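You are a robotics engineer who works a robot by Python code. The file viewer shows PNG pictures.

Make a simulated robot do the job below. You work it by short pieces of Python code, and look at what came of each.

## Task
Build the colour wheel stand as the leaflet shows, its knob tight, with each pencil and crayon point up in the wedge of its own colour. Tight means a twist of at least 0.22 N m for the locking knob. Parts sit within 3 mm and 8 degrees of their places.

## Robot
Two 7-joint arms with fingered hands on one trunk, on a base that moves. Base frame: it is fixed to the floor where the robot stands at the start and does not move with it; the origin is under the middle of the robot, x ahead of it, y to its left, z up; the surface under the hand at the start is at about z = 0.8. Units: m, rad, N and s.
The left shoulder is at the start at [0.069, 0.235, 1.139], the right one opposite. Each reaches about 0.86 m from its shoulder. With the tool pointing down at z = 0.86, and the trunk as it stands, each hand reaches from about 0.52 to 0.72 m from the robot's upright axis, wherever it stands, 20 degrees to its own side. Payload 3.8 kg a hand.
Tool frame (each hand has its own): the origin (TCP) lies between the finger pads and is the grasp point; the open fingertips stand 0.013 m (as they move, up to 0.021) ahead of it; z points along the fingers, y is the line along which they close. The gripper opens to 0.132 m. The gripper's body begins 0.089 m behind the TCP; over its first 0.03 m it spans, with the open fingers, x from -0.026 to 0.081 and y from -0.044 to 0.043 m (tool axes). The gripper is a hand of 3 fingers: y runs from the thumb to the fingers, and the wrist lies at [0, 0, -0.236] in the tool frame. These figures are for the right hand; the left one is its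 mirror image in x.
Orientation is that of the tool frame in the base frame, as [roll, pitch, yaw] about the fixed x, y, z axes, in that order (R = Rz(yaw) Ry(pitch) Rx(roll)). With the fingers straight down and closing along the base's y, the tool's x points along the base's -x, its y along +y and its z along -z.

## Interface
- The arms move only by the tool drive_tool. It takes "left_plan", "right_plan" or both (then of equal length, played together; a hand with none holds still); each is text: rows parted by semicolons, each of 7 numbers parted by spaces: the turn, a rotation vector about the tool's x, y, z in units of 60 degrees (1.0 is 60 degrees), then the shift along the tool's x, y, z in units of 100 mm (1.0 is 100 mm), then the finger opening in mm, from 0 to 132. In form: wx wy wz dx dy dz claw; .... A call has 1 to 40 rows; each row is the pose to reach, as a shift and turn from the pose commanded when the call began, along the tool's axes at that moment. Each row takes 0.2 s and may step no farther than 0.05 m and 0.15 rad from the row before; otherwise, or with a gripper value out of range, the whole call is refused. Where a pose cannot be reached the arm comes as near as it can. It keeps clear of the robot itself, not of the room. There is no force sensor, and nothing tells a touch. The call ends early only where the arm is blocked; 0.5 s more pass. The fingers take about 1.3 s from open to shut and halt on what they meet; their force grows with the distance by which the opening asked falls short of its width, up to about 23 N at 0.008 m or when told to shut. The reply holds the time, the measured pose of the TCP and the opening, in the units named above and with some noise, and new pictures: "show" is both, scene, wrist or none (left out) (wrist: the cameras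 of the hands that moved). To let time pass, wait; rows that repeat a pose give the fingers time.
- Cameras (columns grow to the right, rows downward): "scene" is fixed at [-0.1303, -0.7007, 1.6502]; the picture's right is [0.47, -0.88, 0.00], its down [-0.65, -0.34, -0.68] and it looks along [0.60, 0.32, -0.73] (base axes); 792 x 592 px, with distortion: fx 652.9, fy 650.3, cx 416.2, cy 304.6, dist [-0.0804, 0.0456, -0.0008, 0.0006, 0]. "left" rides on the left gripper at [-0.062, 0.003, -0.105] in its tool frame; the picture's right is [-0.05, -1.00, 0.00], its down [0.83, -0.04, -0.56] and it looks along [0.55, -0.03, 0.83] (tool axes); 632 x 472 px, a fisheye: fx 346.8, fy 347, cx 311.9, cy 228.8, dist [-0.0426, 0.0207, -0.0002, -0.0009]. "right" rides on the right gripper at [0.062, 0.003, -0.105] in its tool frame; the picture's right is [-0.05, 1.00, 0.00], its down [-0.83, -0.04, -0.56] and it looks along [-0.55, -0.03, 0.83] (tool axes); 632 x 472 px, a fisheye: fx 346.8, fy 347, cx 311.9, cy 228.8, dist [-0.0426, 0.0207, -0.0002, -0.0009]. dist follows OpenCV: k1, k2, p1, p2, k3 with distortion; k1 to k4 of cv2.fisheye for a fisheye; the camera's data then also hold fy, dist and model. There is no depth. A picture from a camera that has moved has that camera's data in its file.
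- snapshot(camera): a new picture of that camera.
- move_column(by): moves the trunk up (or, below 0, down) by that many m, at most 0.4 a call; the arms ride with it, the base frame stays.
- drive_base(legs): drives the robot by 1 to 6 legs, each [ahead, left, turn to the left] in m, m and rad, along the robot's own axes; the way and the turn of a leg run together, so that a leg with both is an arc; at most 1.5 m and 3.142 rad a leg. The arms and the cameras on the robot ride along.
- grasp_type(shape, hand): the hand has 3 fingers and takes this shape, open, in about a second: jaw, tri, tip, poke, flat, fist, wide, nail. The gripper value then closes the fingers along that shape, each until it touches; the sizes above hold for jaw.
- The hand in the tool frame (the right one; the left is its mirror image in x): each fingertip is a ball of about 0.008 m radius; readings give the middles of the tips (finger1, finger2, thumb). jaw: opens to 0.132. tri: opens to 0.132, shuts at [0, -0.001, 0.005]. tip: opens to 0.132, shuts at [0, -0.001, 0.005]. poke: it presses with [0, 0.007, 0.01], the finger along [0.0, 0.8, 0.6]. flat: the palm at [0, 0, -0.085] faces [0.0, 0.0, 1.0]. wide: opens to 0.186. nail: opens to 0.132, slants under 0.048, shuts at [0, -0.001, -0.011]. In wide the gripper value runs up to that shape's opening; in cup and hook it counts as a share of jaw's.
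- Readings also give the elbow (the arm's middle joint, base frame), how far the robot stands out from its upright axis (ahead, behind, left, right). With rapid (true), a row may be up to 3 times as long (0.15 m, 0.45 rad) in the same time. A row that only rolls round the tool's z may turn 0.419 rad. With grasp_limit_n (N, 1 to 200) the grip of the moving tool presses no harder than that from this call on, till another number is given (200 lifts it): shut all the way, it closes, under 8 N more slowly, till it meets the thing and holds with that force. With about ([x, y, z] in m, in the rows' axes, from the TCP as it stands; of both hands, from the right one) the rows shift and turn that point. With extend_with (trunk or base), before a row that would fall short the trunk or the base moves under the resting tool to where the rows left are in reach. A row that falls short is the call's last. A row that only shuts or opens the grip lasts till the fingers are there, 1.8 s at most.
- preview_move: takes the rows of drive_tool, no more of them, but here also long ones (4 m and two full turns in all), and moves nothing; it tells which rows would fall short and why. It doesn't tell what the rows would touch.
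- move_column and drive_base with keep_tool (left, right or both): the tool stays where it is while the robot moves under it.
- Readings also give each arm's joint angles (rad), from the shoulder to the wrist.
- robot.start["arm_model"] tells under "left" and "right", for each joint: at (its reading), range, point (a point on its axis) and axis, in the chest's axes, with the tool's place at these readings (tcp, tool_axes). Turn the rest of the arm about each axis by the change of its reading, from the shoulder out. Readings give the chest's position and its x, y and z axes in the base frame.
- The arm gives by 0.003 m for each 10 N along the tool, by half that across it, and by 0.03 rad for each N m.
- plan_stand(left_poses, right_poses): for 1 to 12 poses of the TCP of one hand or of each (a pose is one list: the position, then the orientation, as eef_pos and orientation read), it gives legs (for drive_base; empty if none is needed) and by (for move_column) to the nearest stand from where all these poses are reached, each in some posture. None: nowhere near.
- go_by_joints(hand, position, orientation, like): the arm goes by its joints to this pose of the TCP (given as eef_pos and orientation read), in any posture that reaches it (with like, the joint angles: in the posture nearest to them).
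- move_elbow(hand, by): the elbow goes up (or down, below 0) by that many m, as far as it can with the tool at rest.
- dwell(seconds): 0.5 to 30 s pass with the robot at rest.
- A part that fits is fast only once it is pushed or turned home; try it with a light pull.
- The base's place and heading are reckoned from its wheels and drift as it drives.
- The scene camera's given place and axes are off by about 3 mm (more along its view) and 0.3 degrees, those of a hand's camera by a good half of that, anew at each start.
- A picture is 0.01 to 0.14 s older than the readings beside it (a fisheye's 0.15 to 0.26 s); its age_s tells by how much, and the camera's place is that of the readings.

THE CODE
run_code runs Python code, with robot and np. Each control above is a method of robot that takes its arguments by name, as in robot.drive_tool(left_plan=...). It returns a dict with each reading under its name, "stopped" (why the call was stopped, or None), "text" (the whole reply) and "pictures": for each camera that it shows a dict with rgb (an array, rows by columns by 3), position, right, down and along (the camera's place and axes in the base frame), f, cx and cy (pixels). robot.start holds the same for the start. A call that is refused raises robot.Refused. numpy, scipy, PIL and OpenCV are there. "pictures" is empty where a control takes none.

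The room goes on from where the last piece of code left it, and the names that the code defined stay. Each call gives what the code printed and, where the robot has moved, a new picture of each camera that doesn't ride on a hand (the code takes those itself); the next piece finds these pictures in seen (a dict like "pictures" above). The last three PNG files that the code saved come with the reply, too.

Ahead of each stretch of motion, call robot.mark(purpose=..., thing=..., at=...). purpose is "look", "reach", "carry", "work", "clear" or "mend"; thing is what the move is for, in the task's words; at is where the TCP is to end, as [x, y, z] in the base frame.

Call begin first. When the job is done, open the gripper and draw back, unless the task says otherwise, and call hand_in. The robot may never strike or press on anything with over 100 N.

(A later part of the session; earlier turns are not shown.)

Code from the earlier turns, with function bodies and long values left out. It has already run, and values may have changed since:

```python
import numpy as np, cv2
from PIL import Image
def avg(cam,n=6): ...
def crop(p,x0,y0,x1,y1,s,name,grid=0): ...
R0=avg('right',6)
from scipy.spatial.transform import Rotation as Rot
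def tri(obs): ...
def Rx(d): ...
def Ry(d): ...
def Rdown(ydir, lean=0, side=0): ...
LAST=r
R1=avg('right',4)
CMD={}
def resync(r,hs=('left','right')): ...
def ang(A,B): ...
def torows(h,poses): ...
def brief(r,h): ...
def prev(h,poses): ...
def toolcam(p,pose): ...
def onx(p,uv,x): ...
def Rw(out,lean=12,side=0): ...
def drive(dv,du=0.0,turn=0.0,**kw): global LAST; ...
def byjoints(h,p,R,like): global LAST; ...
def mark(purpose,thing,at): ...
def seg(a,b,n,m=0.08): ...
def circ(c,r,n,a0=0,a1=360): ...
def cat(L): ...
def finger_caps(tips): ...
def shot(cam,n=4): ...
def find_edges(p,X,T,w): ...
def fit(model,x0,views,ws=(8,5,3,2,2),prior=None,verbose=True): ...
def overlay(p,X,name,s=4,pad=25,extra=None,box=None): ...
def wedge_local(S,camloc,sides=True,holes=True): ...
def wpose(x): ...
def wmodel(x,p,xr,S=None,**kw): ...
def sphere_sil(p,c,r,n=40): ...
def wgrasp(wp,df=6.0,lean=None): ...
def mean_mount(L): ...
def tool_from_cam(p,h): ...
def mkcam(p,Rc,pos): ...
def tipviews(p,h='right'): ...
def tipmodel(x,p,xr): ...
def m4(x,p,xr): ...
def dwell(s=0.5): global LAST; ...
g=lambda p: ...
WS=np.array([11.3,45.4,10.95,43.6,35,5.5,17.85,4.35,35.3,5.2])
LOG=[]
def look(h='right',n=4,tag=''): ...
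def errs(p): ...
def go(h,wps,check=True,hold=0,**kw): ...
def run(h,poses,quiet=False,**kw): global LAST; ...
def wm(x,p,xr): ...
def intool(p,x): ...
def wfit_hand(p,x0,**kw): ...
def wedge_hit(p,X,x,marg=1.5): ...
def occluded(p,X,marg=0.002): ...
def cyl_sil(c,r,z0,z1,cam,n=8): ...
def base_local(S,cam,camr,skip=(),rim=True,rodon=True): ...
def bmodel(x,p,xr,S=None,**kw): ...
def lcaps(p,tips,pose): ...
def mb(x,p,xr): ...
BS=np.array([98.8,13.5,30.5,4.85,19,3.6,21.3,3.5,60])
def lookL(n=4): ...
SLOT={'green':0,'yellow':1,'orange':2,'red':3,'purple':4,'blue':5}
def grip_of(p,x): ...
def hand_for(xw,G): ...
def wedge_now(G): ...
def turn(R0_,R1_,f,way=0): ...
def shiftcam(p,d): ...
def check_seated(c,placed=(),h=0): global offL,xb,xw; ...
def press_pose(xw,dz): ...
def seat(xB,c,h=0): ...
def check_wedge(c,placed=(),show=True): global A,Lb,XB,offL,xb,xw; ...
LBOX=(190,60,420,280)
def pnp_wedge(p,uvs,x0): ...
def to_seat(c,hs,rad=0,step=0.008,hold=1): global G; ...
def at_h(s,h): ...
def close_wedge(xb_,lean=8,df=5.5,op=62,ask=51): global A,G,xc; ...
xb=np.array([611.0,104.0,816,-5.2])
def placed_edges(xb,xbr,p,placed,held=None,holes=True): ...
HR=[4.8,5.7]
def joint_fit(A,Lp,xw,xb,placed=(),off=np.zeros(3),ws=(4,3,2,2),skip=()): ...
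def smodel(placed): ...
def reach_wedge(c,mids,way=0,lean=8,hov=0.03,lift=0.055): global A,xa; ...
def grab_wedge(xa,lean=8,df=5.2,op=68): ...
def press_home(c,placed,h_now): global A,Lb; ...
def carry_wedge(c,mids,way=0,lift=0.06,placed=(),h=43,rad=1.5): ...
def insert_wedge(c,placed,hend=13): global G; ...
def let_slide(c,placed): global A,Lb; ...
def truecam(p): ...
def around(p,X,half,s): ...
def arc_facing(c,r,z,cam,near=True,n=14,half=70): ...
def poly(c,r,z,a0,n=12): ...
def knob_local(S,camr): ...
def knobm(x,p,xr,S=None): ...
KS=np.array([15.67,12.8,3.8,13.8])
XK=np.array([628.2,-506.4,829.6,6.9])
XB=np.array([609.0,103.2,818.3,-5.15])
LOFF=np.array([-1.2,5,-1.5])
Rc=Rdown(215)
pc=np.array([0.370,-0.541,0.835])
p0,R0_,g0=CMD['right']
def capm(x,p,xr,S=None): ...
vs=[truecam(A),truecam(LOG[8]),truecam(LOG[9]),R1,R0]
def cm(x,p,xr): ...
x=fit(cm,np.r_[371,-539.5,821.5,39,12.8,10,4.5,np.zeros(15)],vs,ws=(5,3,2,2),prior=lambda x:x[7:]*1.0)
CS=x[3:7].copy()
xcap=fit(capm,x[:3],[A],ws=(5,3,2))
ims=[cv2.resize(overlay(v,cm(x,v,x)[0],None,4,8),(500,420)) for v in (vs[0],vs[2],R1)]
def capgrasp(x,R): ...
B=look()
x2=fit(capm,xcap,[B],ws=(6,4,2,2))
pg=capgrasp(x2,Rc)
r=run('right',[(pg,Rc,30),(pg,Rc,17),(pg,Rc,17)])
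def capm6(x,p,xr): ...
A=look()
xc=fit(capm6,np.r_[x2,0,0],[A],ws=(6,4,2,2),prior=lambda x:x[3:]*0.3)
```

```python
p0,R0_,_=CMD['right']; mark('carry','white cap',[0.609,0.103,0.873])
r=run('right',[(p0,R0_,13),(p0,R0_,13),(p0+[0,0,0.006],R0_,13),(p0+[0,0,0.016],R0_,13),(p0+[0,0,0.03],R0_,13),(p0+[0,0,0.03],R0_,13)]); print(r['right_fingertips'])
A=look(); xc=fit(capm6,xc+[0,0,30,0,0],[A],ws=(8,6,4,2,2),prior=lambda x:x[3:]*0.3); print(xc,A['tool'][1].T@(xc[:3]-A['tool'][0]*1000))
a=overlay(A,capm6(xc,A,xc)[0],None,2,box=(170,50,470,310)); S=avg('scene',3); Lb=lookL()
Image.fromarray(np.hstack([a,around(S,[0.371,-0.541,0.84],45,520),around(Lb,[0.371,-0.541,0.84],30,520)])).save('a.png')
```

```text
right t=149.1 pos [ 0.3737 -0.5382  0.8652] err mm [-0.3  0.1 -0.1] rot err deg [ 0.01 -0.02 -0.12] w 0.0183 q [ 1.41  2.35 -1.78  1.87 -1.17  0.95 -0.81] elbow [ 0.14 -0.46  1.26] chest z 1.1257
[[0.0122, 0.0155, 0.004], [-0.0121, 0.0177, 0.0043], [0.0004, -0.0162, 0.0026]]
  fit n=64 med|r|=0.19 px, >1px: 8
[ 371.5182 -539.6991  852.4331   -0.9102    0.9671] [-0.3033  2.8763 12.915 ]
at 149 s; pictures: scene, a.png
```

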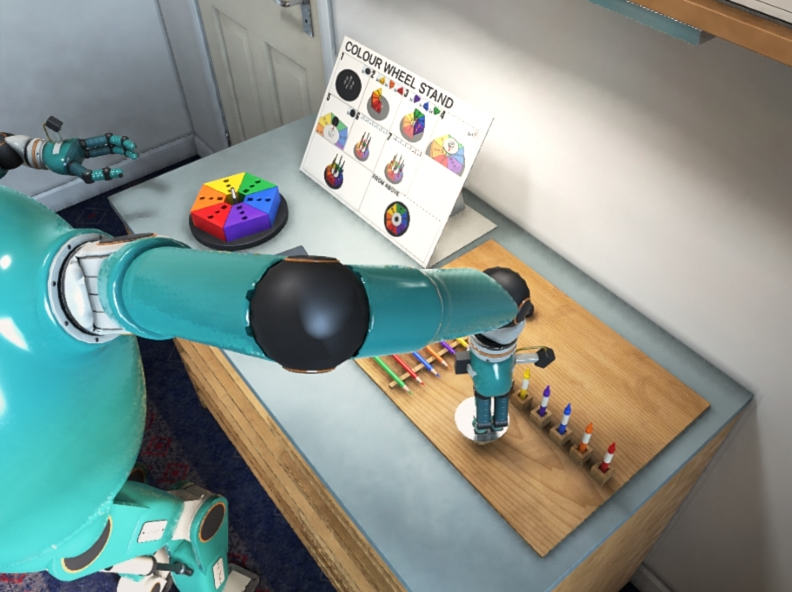

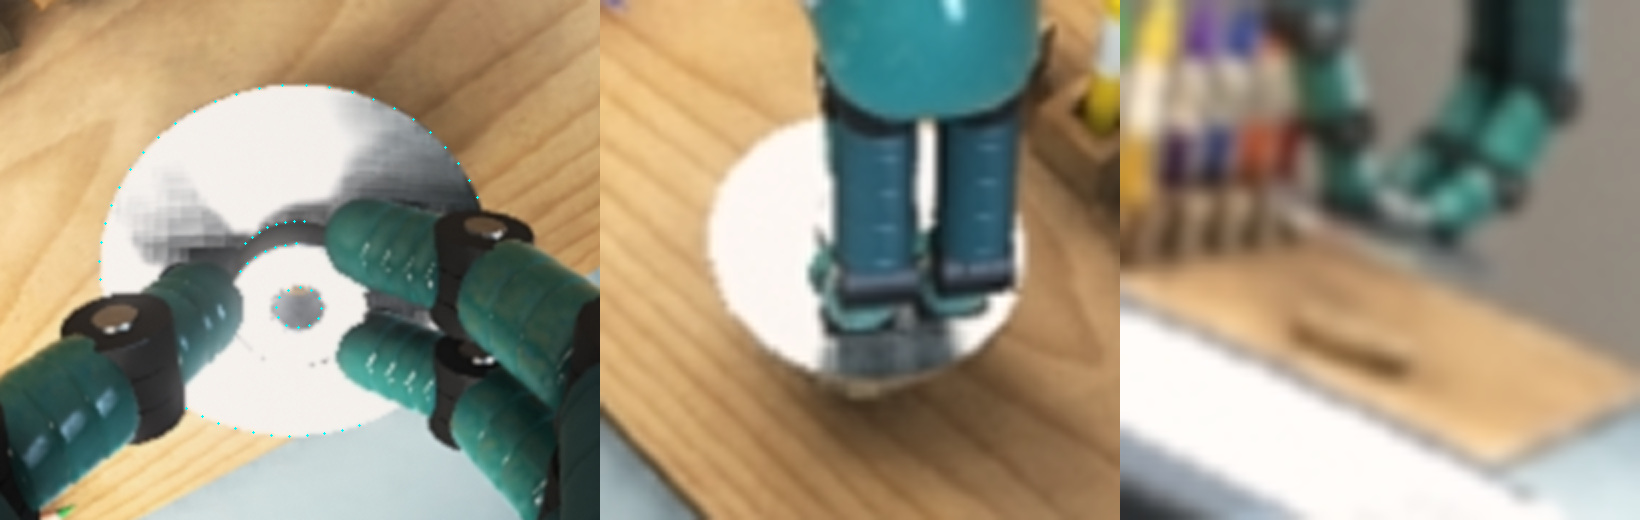

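```python
def cap_grip(p,x):
    P_,R_=p['tool']; return R_.T@(x[:3]/1000-P_),R_.T@(Ry(x[3])@Rx(x[4]))[:,2]
def align(R,n_tool):
    n=R@n_tool; ax=np.cross(n,[0,0,1.]); s=np.linalg.norm(ax); return (Rot.from_rotvec(ax/s*np.arcsin(s)).as_matrix()@R) if s>1e-9 else R
GC=cap_grip(A,xc); Rh=Rdown(205); ph=np.r_[XB[:2],890]/1000-Rh@GC[0]; p0,R0_,_=CMD['right']
go('right',[(p0+[0.005,0.02,0.055],R0_),([0.44,-0.3,0.945],turn(R0_,Rh,0.3)),([0.585,0.05,0.945],turn(R0_,Rh,0.9)),(ph+[0,0,0.02],Rh),(ph,Rh)],step=0.044,hold=3,blend=0.02)
def disc_hit(p,X,c,R_=41.):
    o=p['position']*1000; d=X*1000-o; t=(c[2]-o[2])/d[:,2]; q=o+d*t[:,None]; return (t>0)&(t<1)&(np.linalg.norm(q[:,:2]-c[:2],axis=1)<R_)
def stand_edges(xb_,xbr,p,capc=None,holes=True,rim=True):
    L=[]; cam=p['position']*1000
    for c in SLOT:
        t,R=wpose(seat(xb_,c)); tr,Rr=wpose(seat(xbr,c)); l=[seg([WS[1],-WS[3],0],[WS[1],WS[3],0],16)]
        cl=Rr.T@(cam-tr*1000)
        if cl[0]>WS[1]+25: l.append(seg([WS[1],-WS[3],-35],[WS[1],WS[3],-35],10))
        l.append(seg([8,22.6,0],[WS[1],WS[3]+0.6,0],8))
        if holes: l+=[circ([WS[6],0,0],HR[0],12),circ([WS[8],0,0],HR[1],12)]
        X,T=cat(l); Xr=tr+X@Rr.T/1000; k=np.ones(len(X),bool) if capc is None else ~disc_hit(p,Xr,capc)
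        L.append(((t+X@R.T/1000)[k],(T@R.T)[k]))
    if rim:
        X,T=circ([0,0,0],BS[0],72); Xr=(X+xbr[:3])/1000; k=np.ones(72,bool)
        for c in SLOT: k&=~wedge_hit(p,Xr,seat(xbr,c))
        if capc is not None: k&=~disc_hit(p,Xr,capc)
        L.append((((X+xb_[:3])/1000)[k],T[k]))
    return cat(L)
def check_cap(show=True):
    global A,Lb,xc,xb
    A=look(); Lb=lookL(); Lb['caps']+=A['caps']; e=(A['given'][0]-A['tool'][0])*1000; print(errs(A))
    c0=(A['tool'][0]+A['tool'][1]@GC[0])*1000
    def mod(x,p,xr):
        X,T=cat([capm6(x[:5],p,xr[:5]) if p is A else (lambda a:(a[0][:60],a[1][:60]))(capm6(x[:5],p,xr[:5])),stand_edges(x[5:9],xr[5:9],p,xr[:3],holes=False)])
        return (X+x[9:12]/1000 if p is Lb else X),T
    x=fit(mod,np.r_[c0,0,0,XB-np.r_[e,0],LOFF+e],[A,Lb],ws=(6,4,3,2,2),prior=lambda x:np.r_[x[3:5]*0.3,(x[9:]-LOFF-e)*0.1])
    xc,xb=x[:5],x[5:9]; print('cap',xc,'base(true)',xb+np.r_[e,0],'offL',x[9:]-e,'\ncap - axis',xc[:2]-xb[:2],'disc top above wedges',xc[2]-xb[2]-36)
    rodX=np.array([np.r_[xb[:2],xb[2]+z] for z in (40,45,50,55,60)])/1000
    a=overlay(A,mod(x,A,x)[0],None,2,box=(110,0,510,330)); b=overlay(Lb,mod(x,Lb,x)[0],None,3,box=LBOX,extra=rodX+x[9:12]/1000)
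    Image.fromarray(np.hstack([a,b])).save('a.png')
check_cap()
```

```text
right t=153.6 pos [0.6126 0.1046 0.9027] err mm [ 0.9  0.5 -0.2] rot err deg [-0.07  0.01  0.08] w 0.0179 q [ 1.8   0.63 -1.21  1.4  -1.61  1.61  0.86] elbow [ 0.5  -0.17  1.13] chest z 1.1262
read-cmd [ 0.9  0.5 -0.2] given-cmd [-2.1  1.7 -0.1] rot [ 0.04 -0.03  0.08]
  fit n=369 med|r|=0.28 px, >1px: 58
cap [609.3161 103.1432 889.7044  -0.2068  -0.4135] base(true) [608.2195 104.0749 818.8574  -4.7393] offL [-0.3594  4.9513 -1.9923] 
cap - axis [-1.0283  0.7366] disc top above wedges 34.756701009327
at 154 s; pictures: scene, a.png
```

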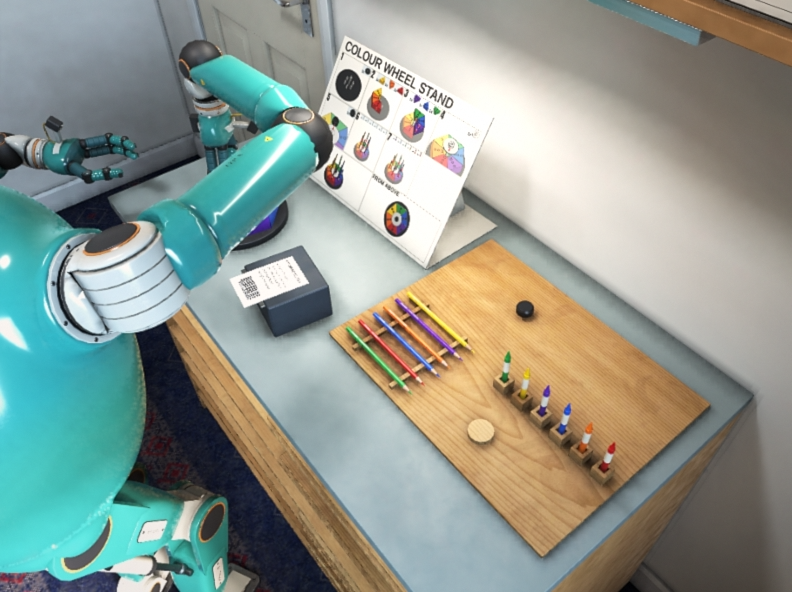

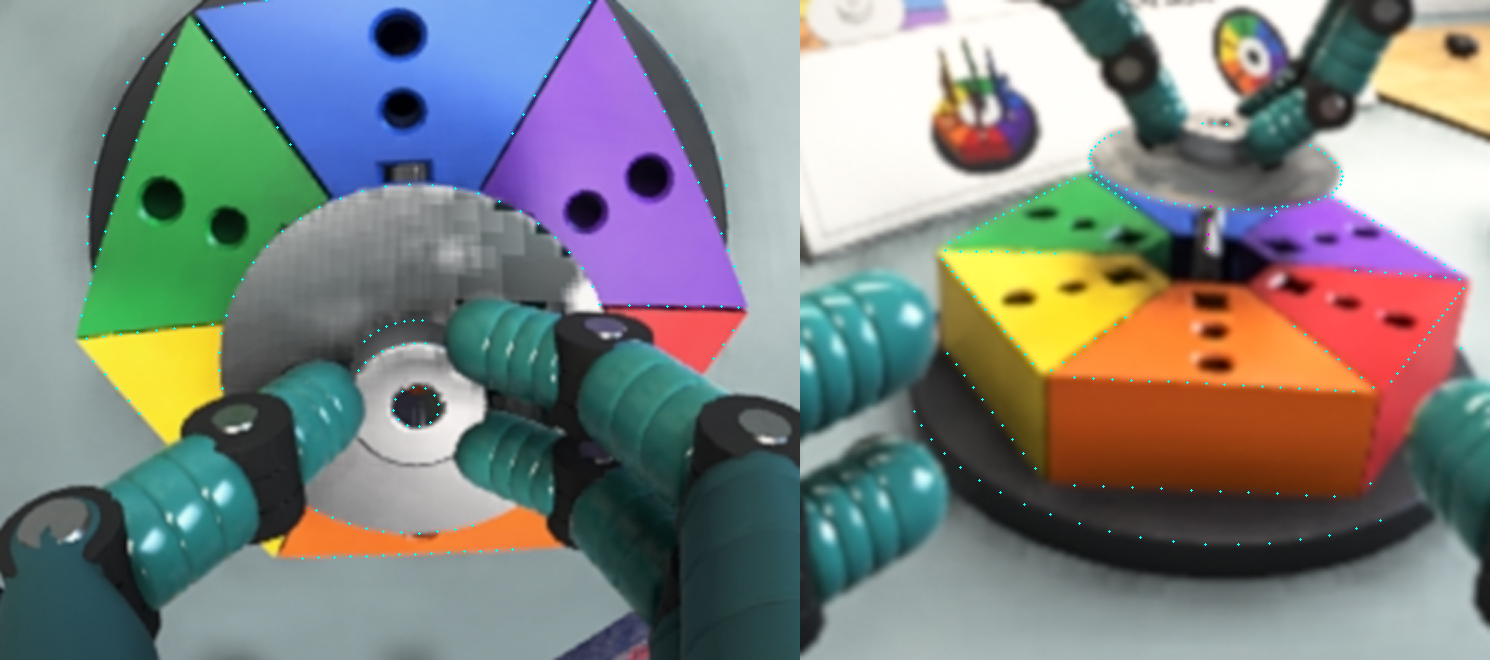

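```python
def cap_to(hs,hold=2):
    P_,R_,g=CMD['right']; d=np.r_[xb[:2]-xc[:2],0]; h0=xc[2]-xb[2]-36
    ps=[(P_+(d+[0,0,h-h0])/1000,R_,g) for h in hs]; run('right',ps+[ps[-1]]*hold)
cap_to([32,29.5,27,24.5,22,19]); check_cap(); print(LAST['right_fingertips'])
```

```text
right t=155.3 pos [0.613  0.1041 0.8877] err mm [0.2 0.7 0.5] rot err deg [-0.07  0.01  0.08] w 0.0186 q [ 1.78  0.62 -1.23  1.4  -1.63  1.59  0.86] elbow [ 0.5  -0.18  1.12] chest z 1.1262
read-cmd [0.2 0.7 0.5] given-cmd [-2.1  0.5 -0.6] rot [-0.02 -0.04  0.05]
  fit n=363 med|r|=0.27 px, >1px: 86
cap [610.2488 102.371  874.2881  -0.9679   0.8325] base(true) [608.0714 102.4781 817.9799  -4.9324] offL [-0.3063  6.5312 -0.8133] 
cap - axis [0.0799 0.4111] disc top above wedges 19.71443102026899
[[0.0123, 0.0157, 0.0052], [-0.0121, 0.0156, 0.0054], [0.0005, -0.0166, 0.0029]]
at 155 s; pictures: scene, a.png
```

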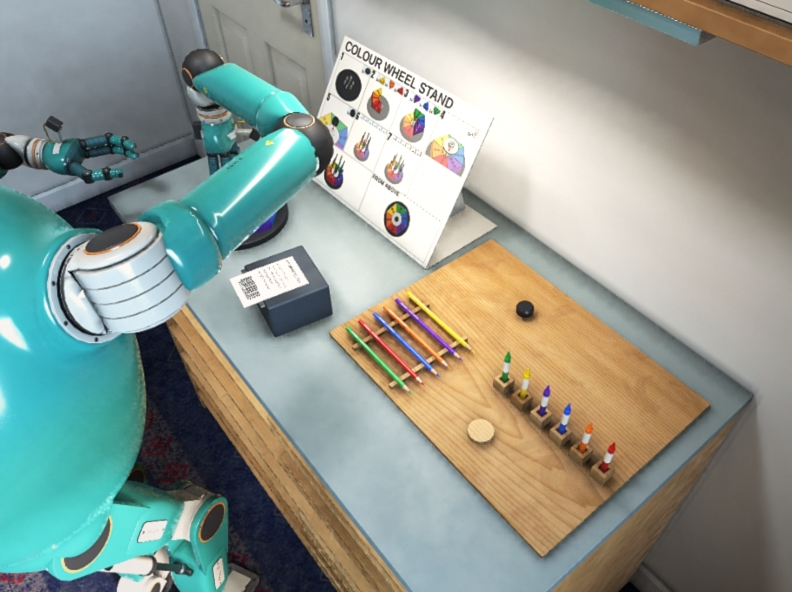

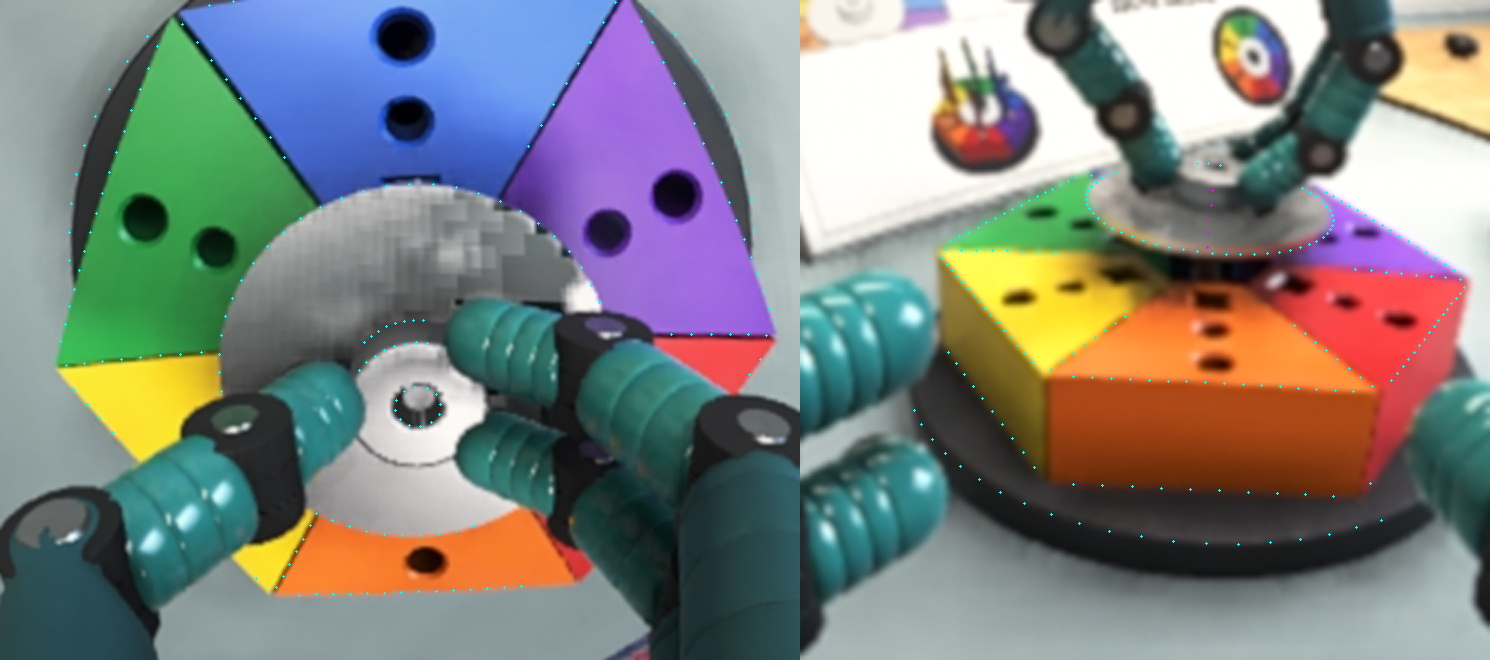

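```python
cap_to([15,10,6,3,0.5,-0.5],hold=2); check_cap()
```

```text
right t=157.0 pos [0.6135 0.1036 0.8718] err mm [0.8 0.6 4.9] rot err deg [0.25 0.01 0.14] w 0.0188 q [ 1.76  0.61 -1.24  1.39 -1.65  1.57  0.85] elbow [ 0.5  -0.17  1.11] chest z 1.1284
read-cmd [0.8 0.6 4.9] given-cmd [-1.3  3.2  5.1] rot [ 0.32 -0.06  0.06]
  fit n=358 med|r|=0.25 px, >1px: 52
cap [610.0171 101.8474 855.0076  -0.0602  -0.256 ] base(true) [608.653  104.4003 817.7752  -5.2492] offL [-1.8524  5.0962 -0.8551] 
cap - axis [0.0655 0.5984] disc top above wedges 6.290921687159198
at 157 s; pictures: scene, a.png
```

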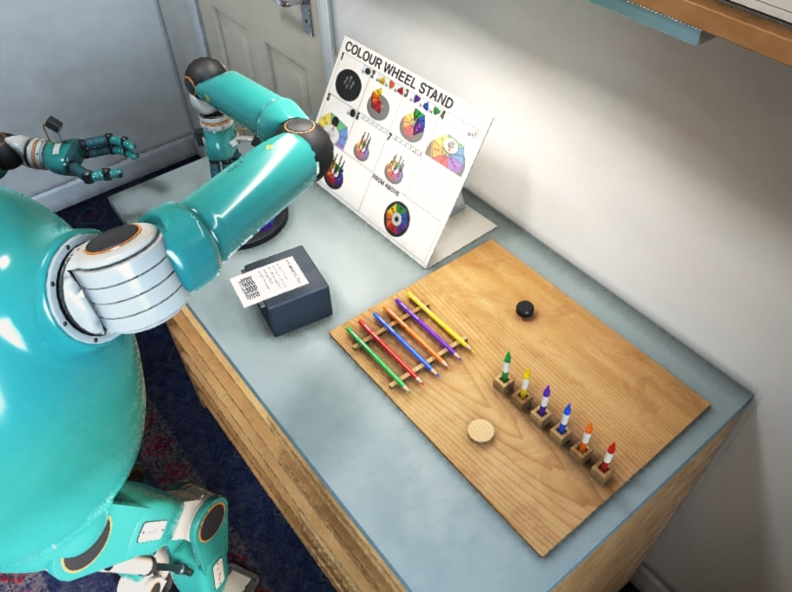

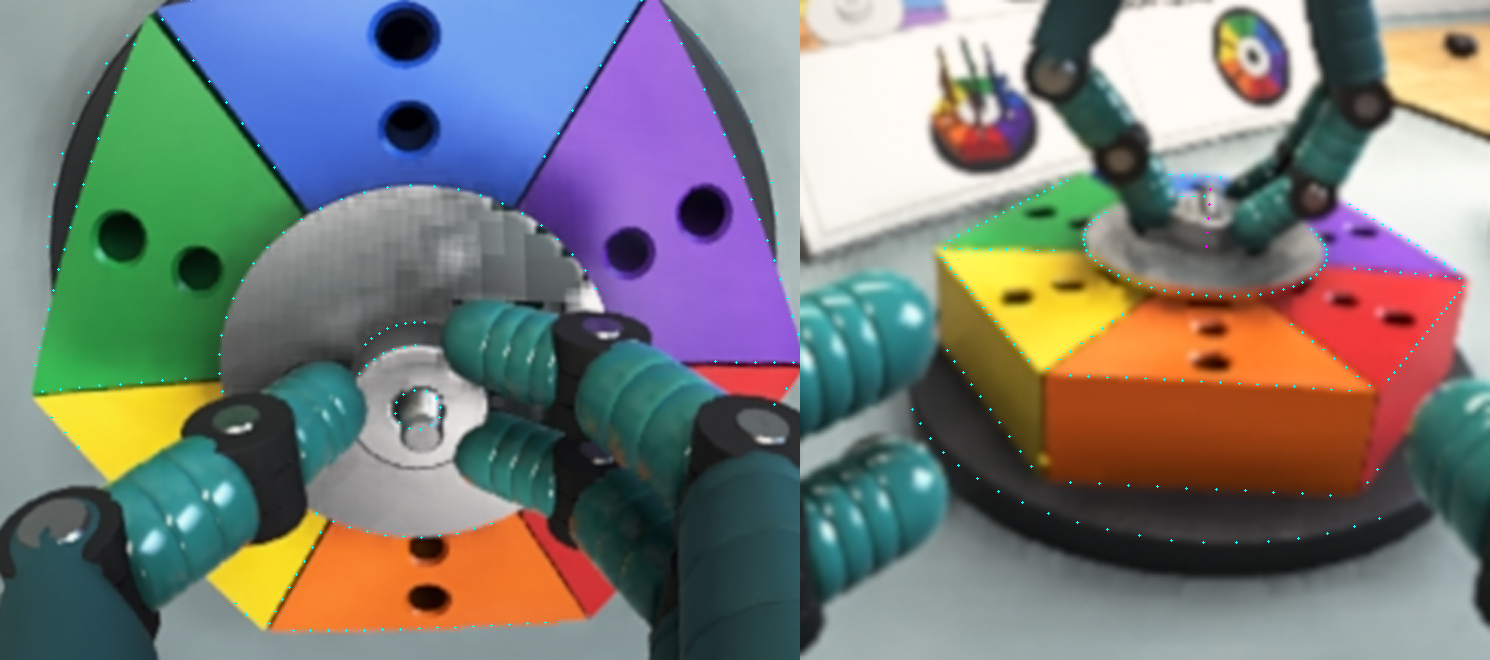

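```python
p0,R0_,_=CMD['right']; mark('clear','white cap',p0+[0,0,0.05])
L_pressed=Lb
run('right',[(p0+[0,0,0.004],R0_,22),(p0+[0,0,0.008],R0_,36),(p0+[0,0,0.02],R0_,44),(p0+[0,0,0.04],R0_,46),(p0+[0,0,0.05],R0_,46),(p0+[0,0,0.05],R0_,46),(p0+[0,0,0.05],R0_,46)])
A=look(); Lb=lookL(8)
crop(Lb,270,105,385,185,10,'a.png'); crop(A,170,40,470,280,4,'b.png')
```

```text
right t=158.5 pos [0.6127 0.1027 0.9161] err mm [ 0.  -0.3 -0.8] rot err deg [ 0.01 -0.03  0.08] w 0.0468 q [ 1.82  0.64 -1.2   1.4  -1.6   1.63  0.86] elbow [ 0.5  -0.18  1.13] chest z 1.1281
at 159 s; pictures: scene, a.png, b.png
```

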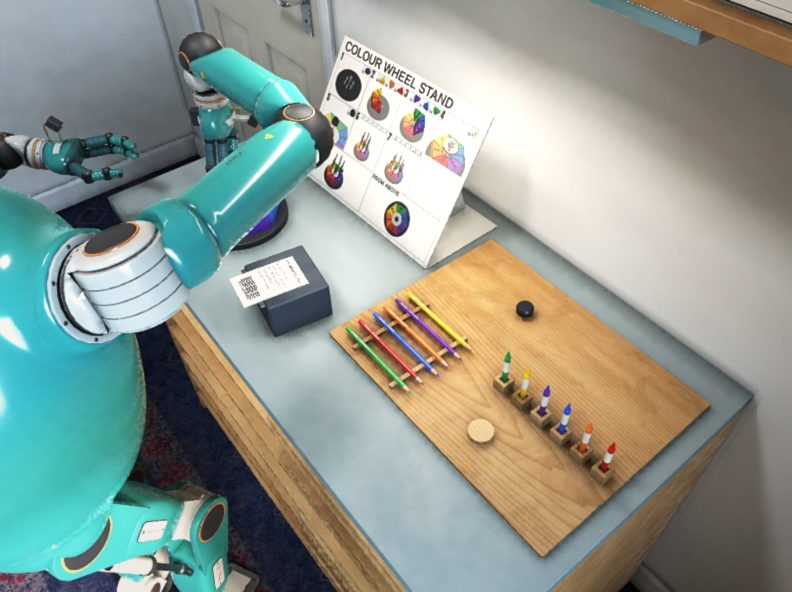

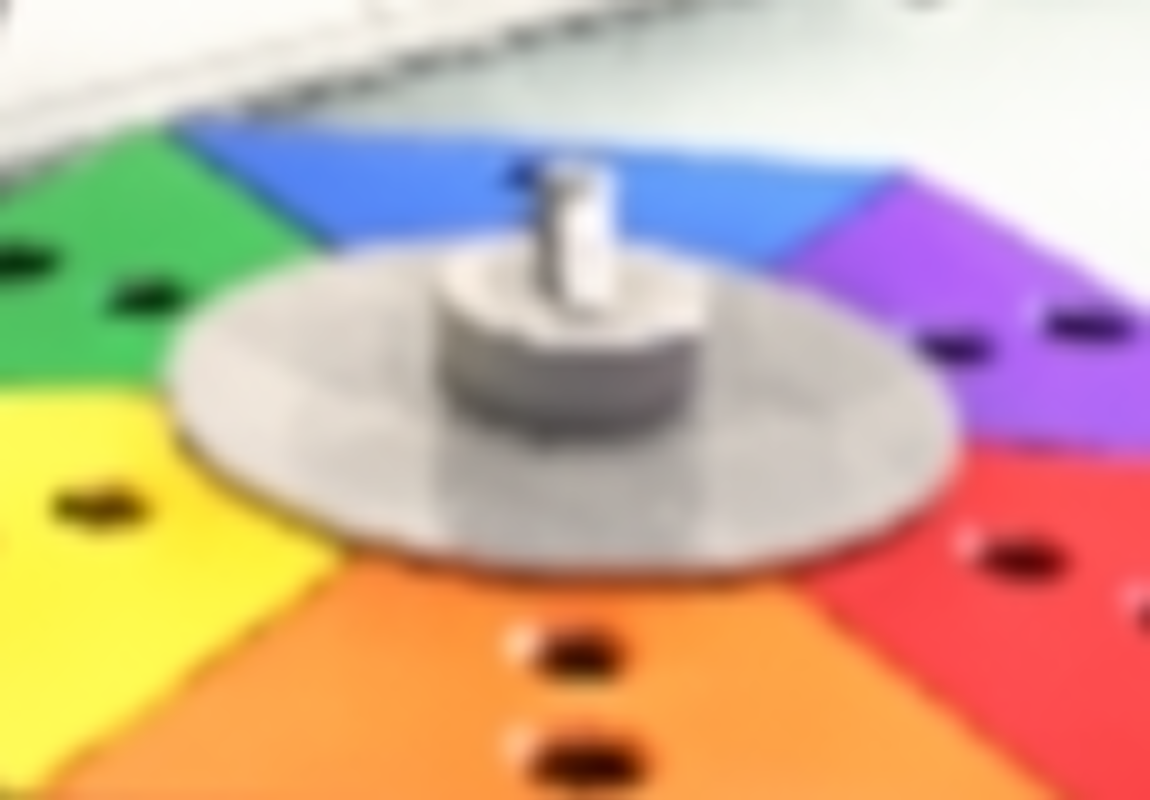

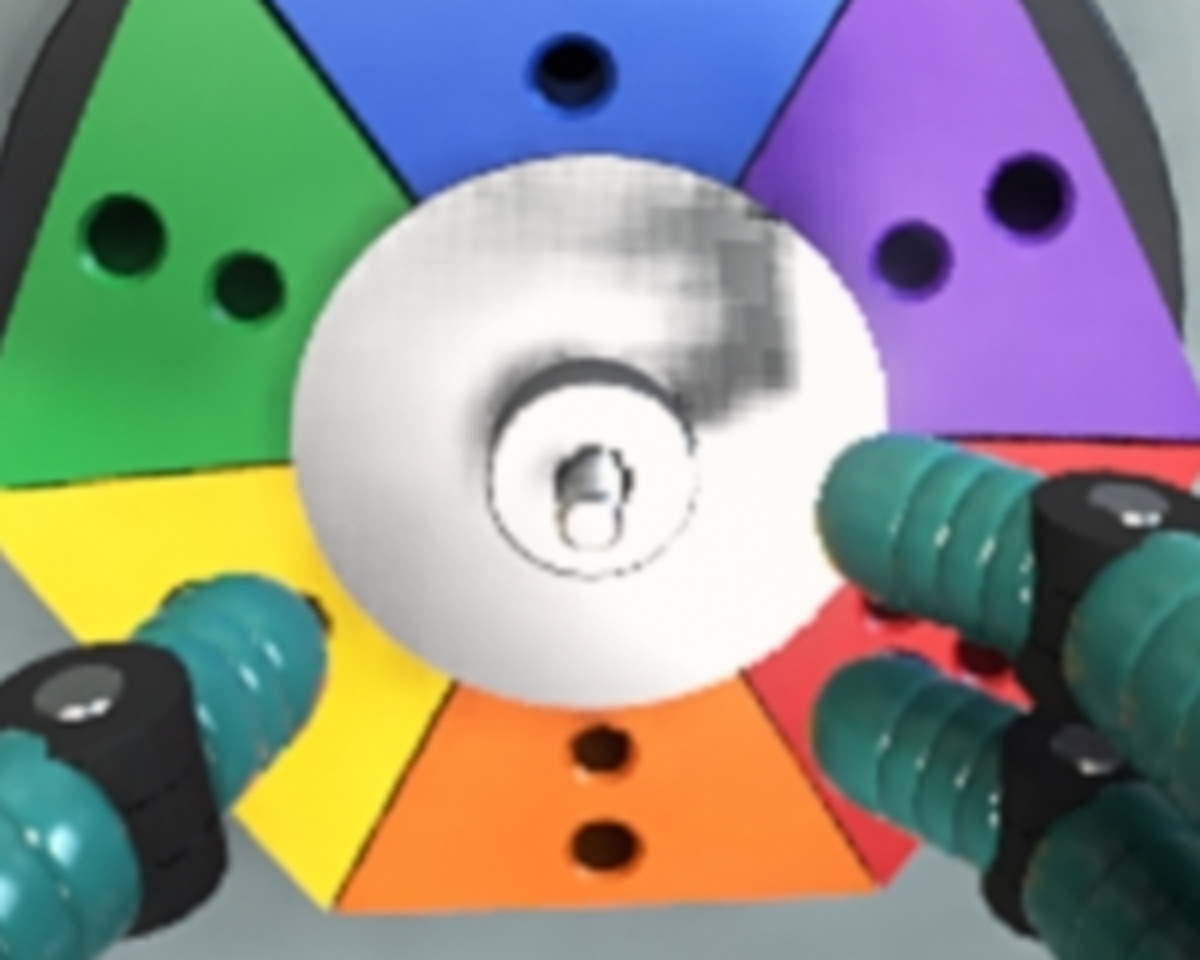

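```python
Lb['caps']+=A['caps']; e=(A['given'][0]-A['tool'][0])*1000
def mod(x,p,xr):
    global HR
    HR=list(x[12:14]); WS[6],WS[8]=x[14:16]
    X,T=cat([(lambda a:(a[0][:60],a[1][:60]))(capm6(x[:5],p,xr[:5])),stand_edges(x[5:9],xr[5:9],p,xr[:3],holes=p is A)]); 
    return (X+x[9:12]/1000 if p is Lb else X),T
def stand_edges(xb_,xbr,p,capc=None,holes=True,rim=True):
    L=[]; cam=p['position']*1000
    for c in SLOT:
        t,R=wpose(seat(xb_,c)); tr,Rr=wpose(seat(xbr,c)); l=[seg([WS[1],-WS[3],0],[WS[1],WS[3],0],16)]
        cl=Rr.T@(cam-tr*1000)
        if cl[0]>WS[1]+25: l.append(seg([WS[1],-WS[3],-35],[WS[1],WS[3],-35],10))
        l.append(seg([12,24.9,0],[WS[1],WS[3]+0.6,0],8))
        X,T=cat(l); Xr=tr+X@Rr.T/1000; k=np.ones(len(X),bool) if capc is None else ~disc_hit(p,Xr,capc)
        L.append(((t+X@R.T/1000)[k],(T@R.T)[k]))
        if holes:
            X,T=cat([circ([WS[6],0,0],HR[0],12),circ([WS[8],0,0],HR[1],12)]); L.append((t+X@R.T/1000,T@R.T))
    if rim:
        X,T=circ([0,0,0],BS[0],72); Xr=(X+xbr[:3])/1000; k=np.ones(72,bool)
        for c in SLOT: k&=~wedge_hit(p,Xr,seat(xbr,c))
        if capc is not None: k&=~disc_hit(p,Xr,capc)
        L.append((((X+xb_[:3])/1000)[k],T[k]))
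    return cat(L)
x=fit(mod,np.r_[XB[:2]-e[:2],858,0,0,XB-np.r_[e,0],LOFF+e,4.6,5.5,17.85,35.3],[A,Lb],ws=(6,4,3,2,2),prior=lambda x:np.r_[x[3:5]*0.3,(x[9:12]-LOFF-e)*0.1])
xc,xb=x[:5],x[5:9]; print('cap',xc,'base',xb+np.r_[e,0],x[9:],'cap-axis',xc[:2]-xb[:2],'h',xc[2]-xb[2]-36)
Ls=shiftcam(Lb,-x[9:12]/1000)
print('rod top',tri([(A,(170+591/4-.5,40+522/4-.5)),(Ls,(270+57.5-.5,105+17.2-.5))]))
overlay(A,mod(x,A,x)[0],'b.png',3,box=(140,0,500,300))
XB=xb+np.r_[e,0]; LOFF=x[9:12]-e
# knob: hand y along a flat's normal
Rk=Rdown(XK[3]+15+30*10); print(XK[3]+315); pk=np.r_[XK[:2],XK[2]-8+4.5]/1000-Rk@np.array([0,0.0017,0]); p0,R0_,_=CMD['right']
mark('reach','locking knob',pk)
go('right',[([0.585,-0.05,0.945],turn(R0_,Rk,0.3,1),48),([0.60,-0.40,0.92],turn(R0_,Rk,0.9,1)),(pk+[0,0,0.06],Rk),(pk+[0,0,0.03],Rk,46)],step=0.045,hold=3,blend=0.02)
A=look(); print(errs(A)); xk=fit(knobm,XK,[A],ws=(10,7,4,3,2)); print(xk)
overlay(A,knobm(xk,A,xk)[0],'a.png',4,box=(200,70,440,290));
```

```text
fit n=511 med|r|=0.30 px, >1px: 85
cap [608.7514 103.6758 857.688   -0.0377   0.0214] base [608.0705 103.6682 816.216   -5.1729] [-2.0267  5.2163 -0.9458  4.6279  5.4414 16.9753 34.9482] cap-axis [-0.5394  0.2124] h 3.311989736269652
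rod top (array([0.6092, 0.1038, 0.88  ]), [array([-0.2, -0. ]), array([0.1, 0. ])])
321.9
right t=163.0 pos [ 0.6273 -0.5059  0.8553] err mm [ 0.4 -0.5 -0.8] rot err deg [ 0.07 -0.01 -0.05] w 0.0473 q [ 1.21  1.61 -1.12  1.08 -1.33  1.35 -2.56] elbow [ 0.34 -0.45  1.15] chest z 1.1297
read-cmd [ 0.4 -0.5 -0.8] given-cmd [-1.4 -0.2 -1.2] rot [-0.01  0.02 -0.04]
  fit n=74 med|r|=0.29 px, >1px: 14
[ 629.4013 -505.8819  830.0813    6.4136]
at 163 s; pictures: scene, b.png, a.png
```

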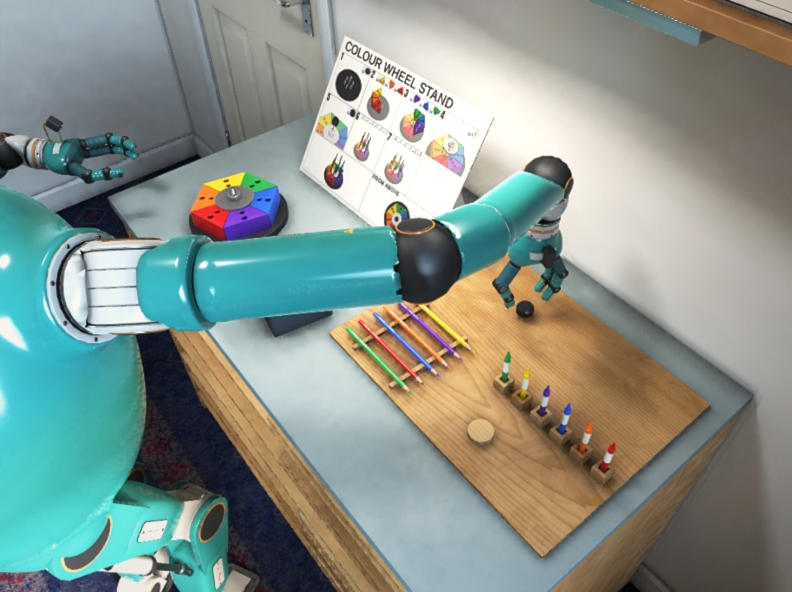

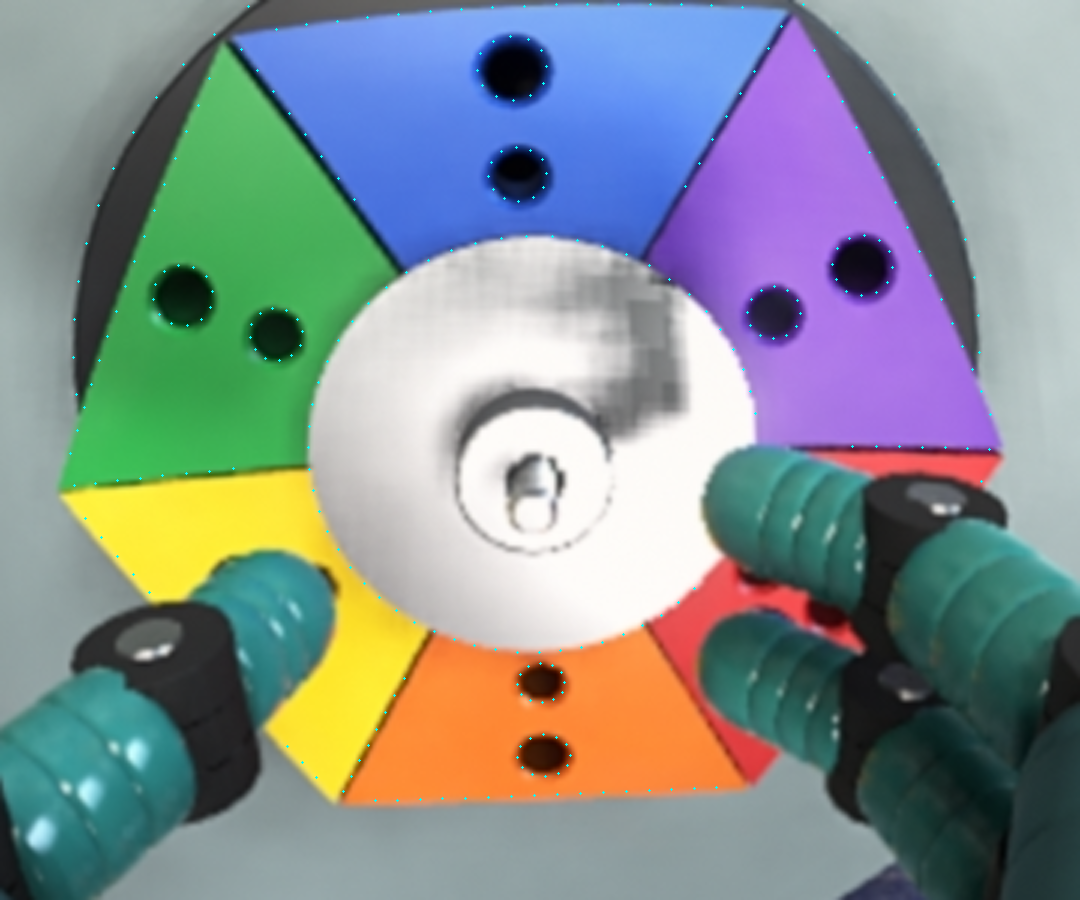

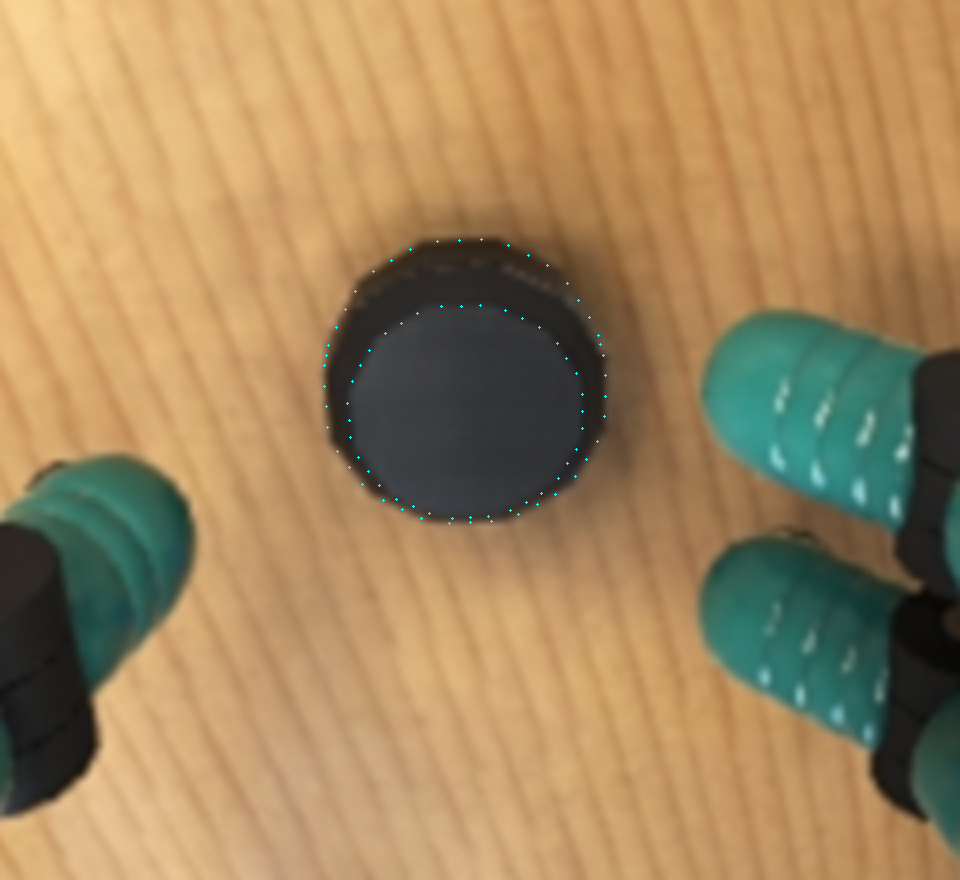

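```python
def knobgrasp(x,az,depth=8.3):
    R=Rdown(az); return np.r_[x[:2],x[2]-depth+4.5]/1000-R@np.array([0.0006,0.0017,0]),R
azk=xk[3]+315
pk,Rk=knobgrasp(xk,azk)
go('right',[(pk+[0,0,0.012],Rk,44),(pk+[0,0,0.0005],Rk,41)],step=0.014,hold=3,blend=0.004)
B=look(); x2=fit(knobm,xk,[B],ws=(6,4,3,2)); print(errs(B),x2,x2-xk)
assert np.abs(x2-xk).max()<5
azk=x2[3]+315; pk,Rk=knobgrasp(x2,azk)
r=run('right',[(pk,Rk,34),(pk,Rk,20),(pk,Rk,20),(pk,Rk,20)]); print(r['right_fingertips'])
A=look(); xk=fit(knobm,np.r_[x2,0,0],[A],ws=(6,4,2,2),prior=lambda x:x[4:]*0.2); GK=grip_of(A,xk); print(xk,GK[0]*1000)
overlay(A,knobm(xk,A,xk)[0],'a.png',4,box=(200,100,440,300));
```

```text
right t=164.5 pos [ 0.6286 -0.5059  0.826 ] err mm [ 0.9 -0.6 -0.8] rot err deg [ 0.07 -0.01 -0.02] w 0.0416 q [ 1.17  1.57 -1.13  1.06 -1.33  1.3  -2.56] elbow [ 0.35 -0.45  1.14] chest z 1.1297
  fit n=76 med|r|=0.23 px, >1px: 8
read-cmd [ 0.9 -0.6 -0.8] given-cmd [-0.4 -0.5 -0.9] rot [ 0.16  0.04 -0.14] [ 629.4415 -505.5101  830.4192    7.0529] [0.0402 0.3718 0.3379 0.6393]
right t=166.4 pos [ 0.6299 -0.5055  0.826 ] err mm [ 2.2 -0.6 -0.6] rot err deg [ 0.11 -0.04  0.03] w 0.0264 q [ 1.17  1.56 -1.13  1.05 -1.33  1.3  -2.58] elbow [ 0.34 -0.45  1.14] chest z 1.1297
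[[0.0127, 0.0177, 0.0036], [-0.0118, 0.0211, 0.0041], [0.0003, -0.0179, 0.0033]]
  fit n=49 med|r|=0.19 px, >1px: 6
[ 630.2822 -507.7571  831.7307    4.7992    0.0631    6.0193] [-0.655   3.7447 -5.1115]
at 166 s; pictures: scene, a.png
```

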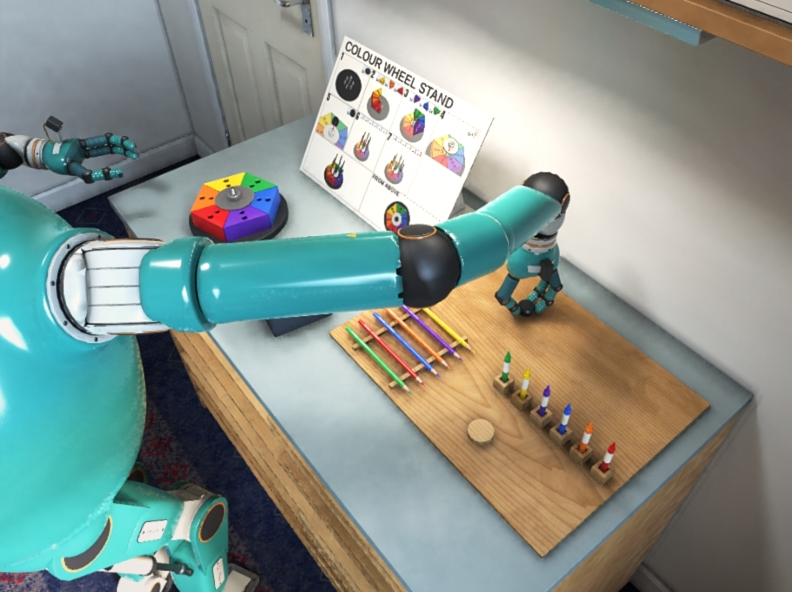

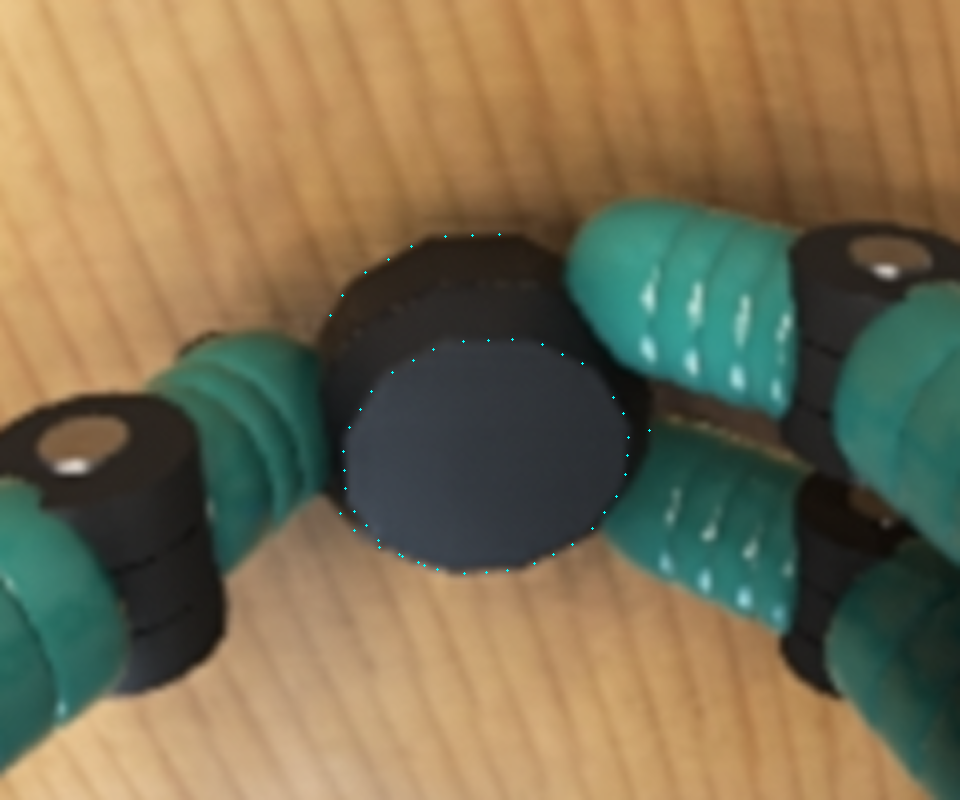

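```python
def bright(p,g=0.5): 
    q=dict(p); q['rgb']=(255*(np.clip(p['rgb']/140.,0,1))**g).astype(np.uint8); q.pop('fl',None); return q
A=look(n=12); A2=bright(A); B2=bright(B); A2.pop('caps'); B2.pop('caps')
a=overlay(B2,knobm(x2,B2,x2)[0],None,6,box=(260,145,380,255)); b=overlay(A2,knobm(xk,A2,xk)[0],None,6,box=(260,145,380,255))
Image.fromarray(np.hstack([a,b])).save('a.png')
```

```text
at 166 s; pictures: a.png
```

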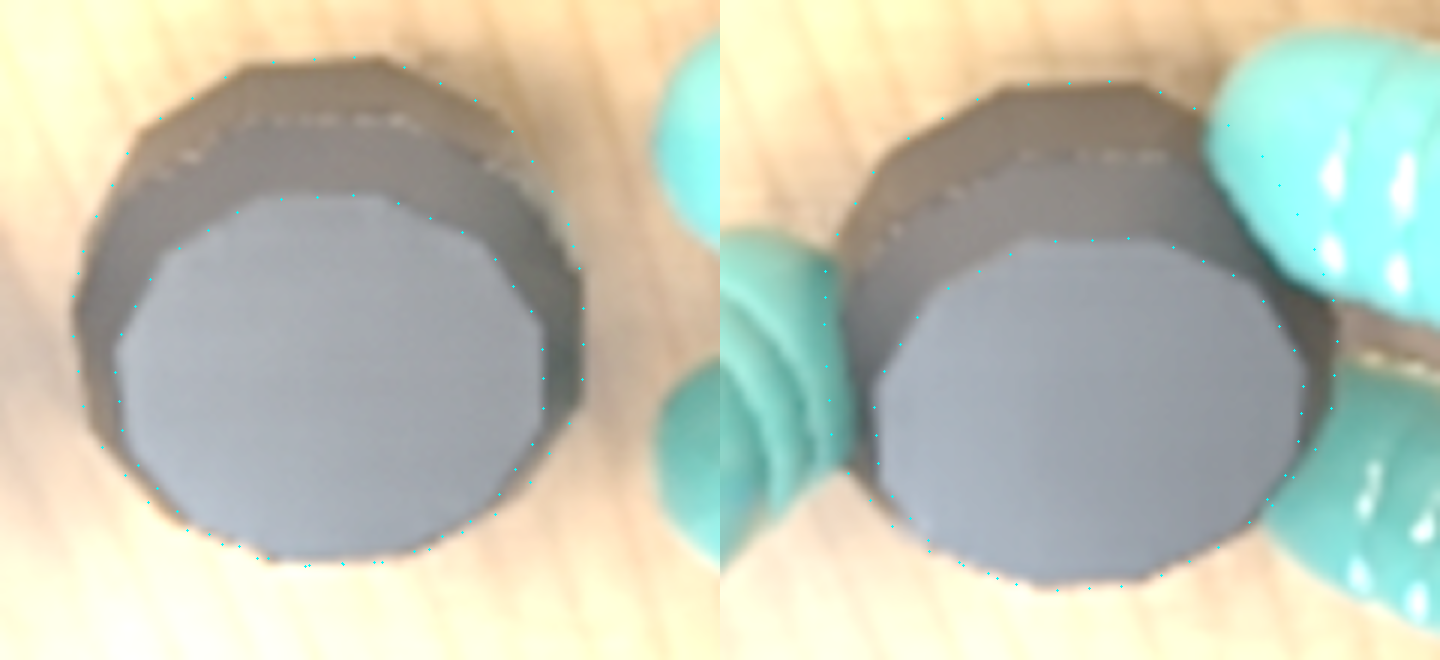

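```python
NK=11
def knob_local(S,camr,Sr=None):
    R_,rt,hc,H=S; L=[]; top=poly((0,0),rt,0,0,NK); sh=poly((0,0),R_,-hc,0,NK); bot=poly((0,0),R_,-H,0,NK); shr=poly((0,0),15.6,-3.8,0,NK)
    vs_,vc=[],[]
    for i in range(NK):
        a=np.radians((0.5+i)*360/NK); n=np.array([np.cos(a),np.sin(a),0]); v=camr-(shr[i]+shr[i+1])/2; v/=np.linalg.norm(v)
        vs_.append(n@v>0.05); vc.append((n*3.8+[0,0,2.8])@v>0.3)
    for i in range(NK):
        L.append(seg(top[i],top[i+1],4,0.2))
        if vs_[i]: L.append(seg(bot[i],bot[i+1],4,0.2))
        elif vc[i]: L.append(seg(sh[i],sh[i+1],4,0.2))
    return cat(L)
a_=A['tool'][1]; az_left=np.degrees(np.arctan2(-a_[1,1],-a_[0,1])); print(az_left)
kv=[bright(truecam(LOG[i]),0.7) for i in (0,1,21,36)]+[bright(truecam(B),0.7)]
for v in kv: v.pop('caps',None)
def km(x,p,xr): 
    i=[k for k,v in enumerate(kv) if v is p][0]; X,T=knobm(x[:4],p,xr[:4],S=x[4:8]); return X+x[8+3*i:11+3*i]/1000,T
x=fit(km,np.r_[628.6,-506,829.6,az_left,KS,np.zeros(15)],kv,ws=(6,4,3,2,2),prior=lambda x:x[8:]*1.0); print(x[:8]); KS=x[4:8].copy()
ims=[cv2.resize(overlay(v,km(x,v,x)[0],None,5,8),(440,440)) for v in (kv[1],kv[4])]
A2=bright(A,0.7); A2['caps']=[(a,b,r-0.004) for a,b,r in A['caps']]
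xk=fit(knobm,np.r_[xk[:3],x[3]-2,3,-4],[A2],ws=(6,4,3,2,2),prior=lambda x:x[4:]*0.02); GK=grip_of(A,xk); print(xk,GK[0]*1000,'axis in tool',GK[1][:,2],np.degrees(np.arccos(-GK[1][2,2])))
ims.append(cv2.resize(overlay(A2,knobm(xk,A2,xk)[0],None,5,8),(440,440))); Image.fromarray(np.hstack(ims)).save('a.png')
t,R=wpose(xk); P_,R_=A['tool']; print('tips in knob',[(R.T@(P_+R_@np.array(tp)-t)*1000).round(1) for tp in LAST['right_fingertips']])
```

```text
142.05294776230465
  fit n=361 med|r|=0.30 px, >1px: 52
[ 628.3711 -506.6549  829.3726  139.76     15.8598   12.9654    4.2162   13.8365]
  fit n=73 med|r|=0.35 px, >1px: 7
[ 630.1519 -507.9055  831.466   131.3799   -5.0843   -3.483 ] [-0.8521  3.7332 -4.8469] axis in tool [-0.0761  0.0757 -0.9942] 6.1603644763927985
tips in knob [array([-11.9, -15.4,  -8.4]), array([-19.8,   8. ,  -6.7]), array([20.7,  3.5, -9.8])]
at 166 s; pictures: a.png
```

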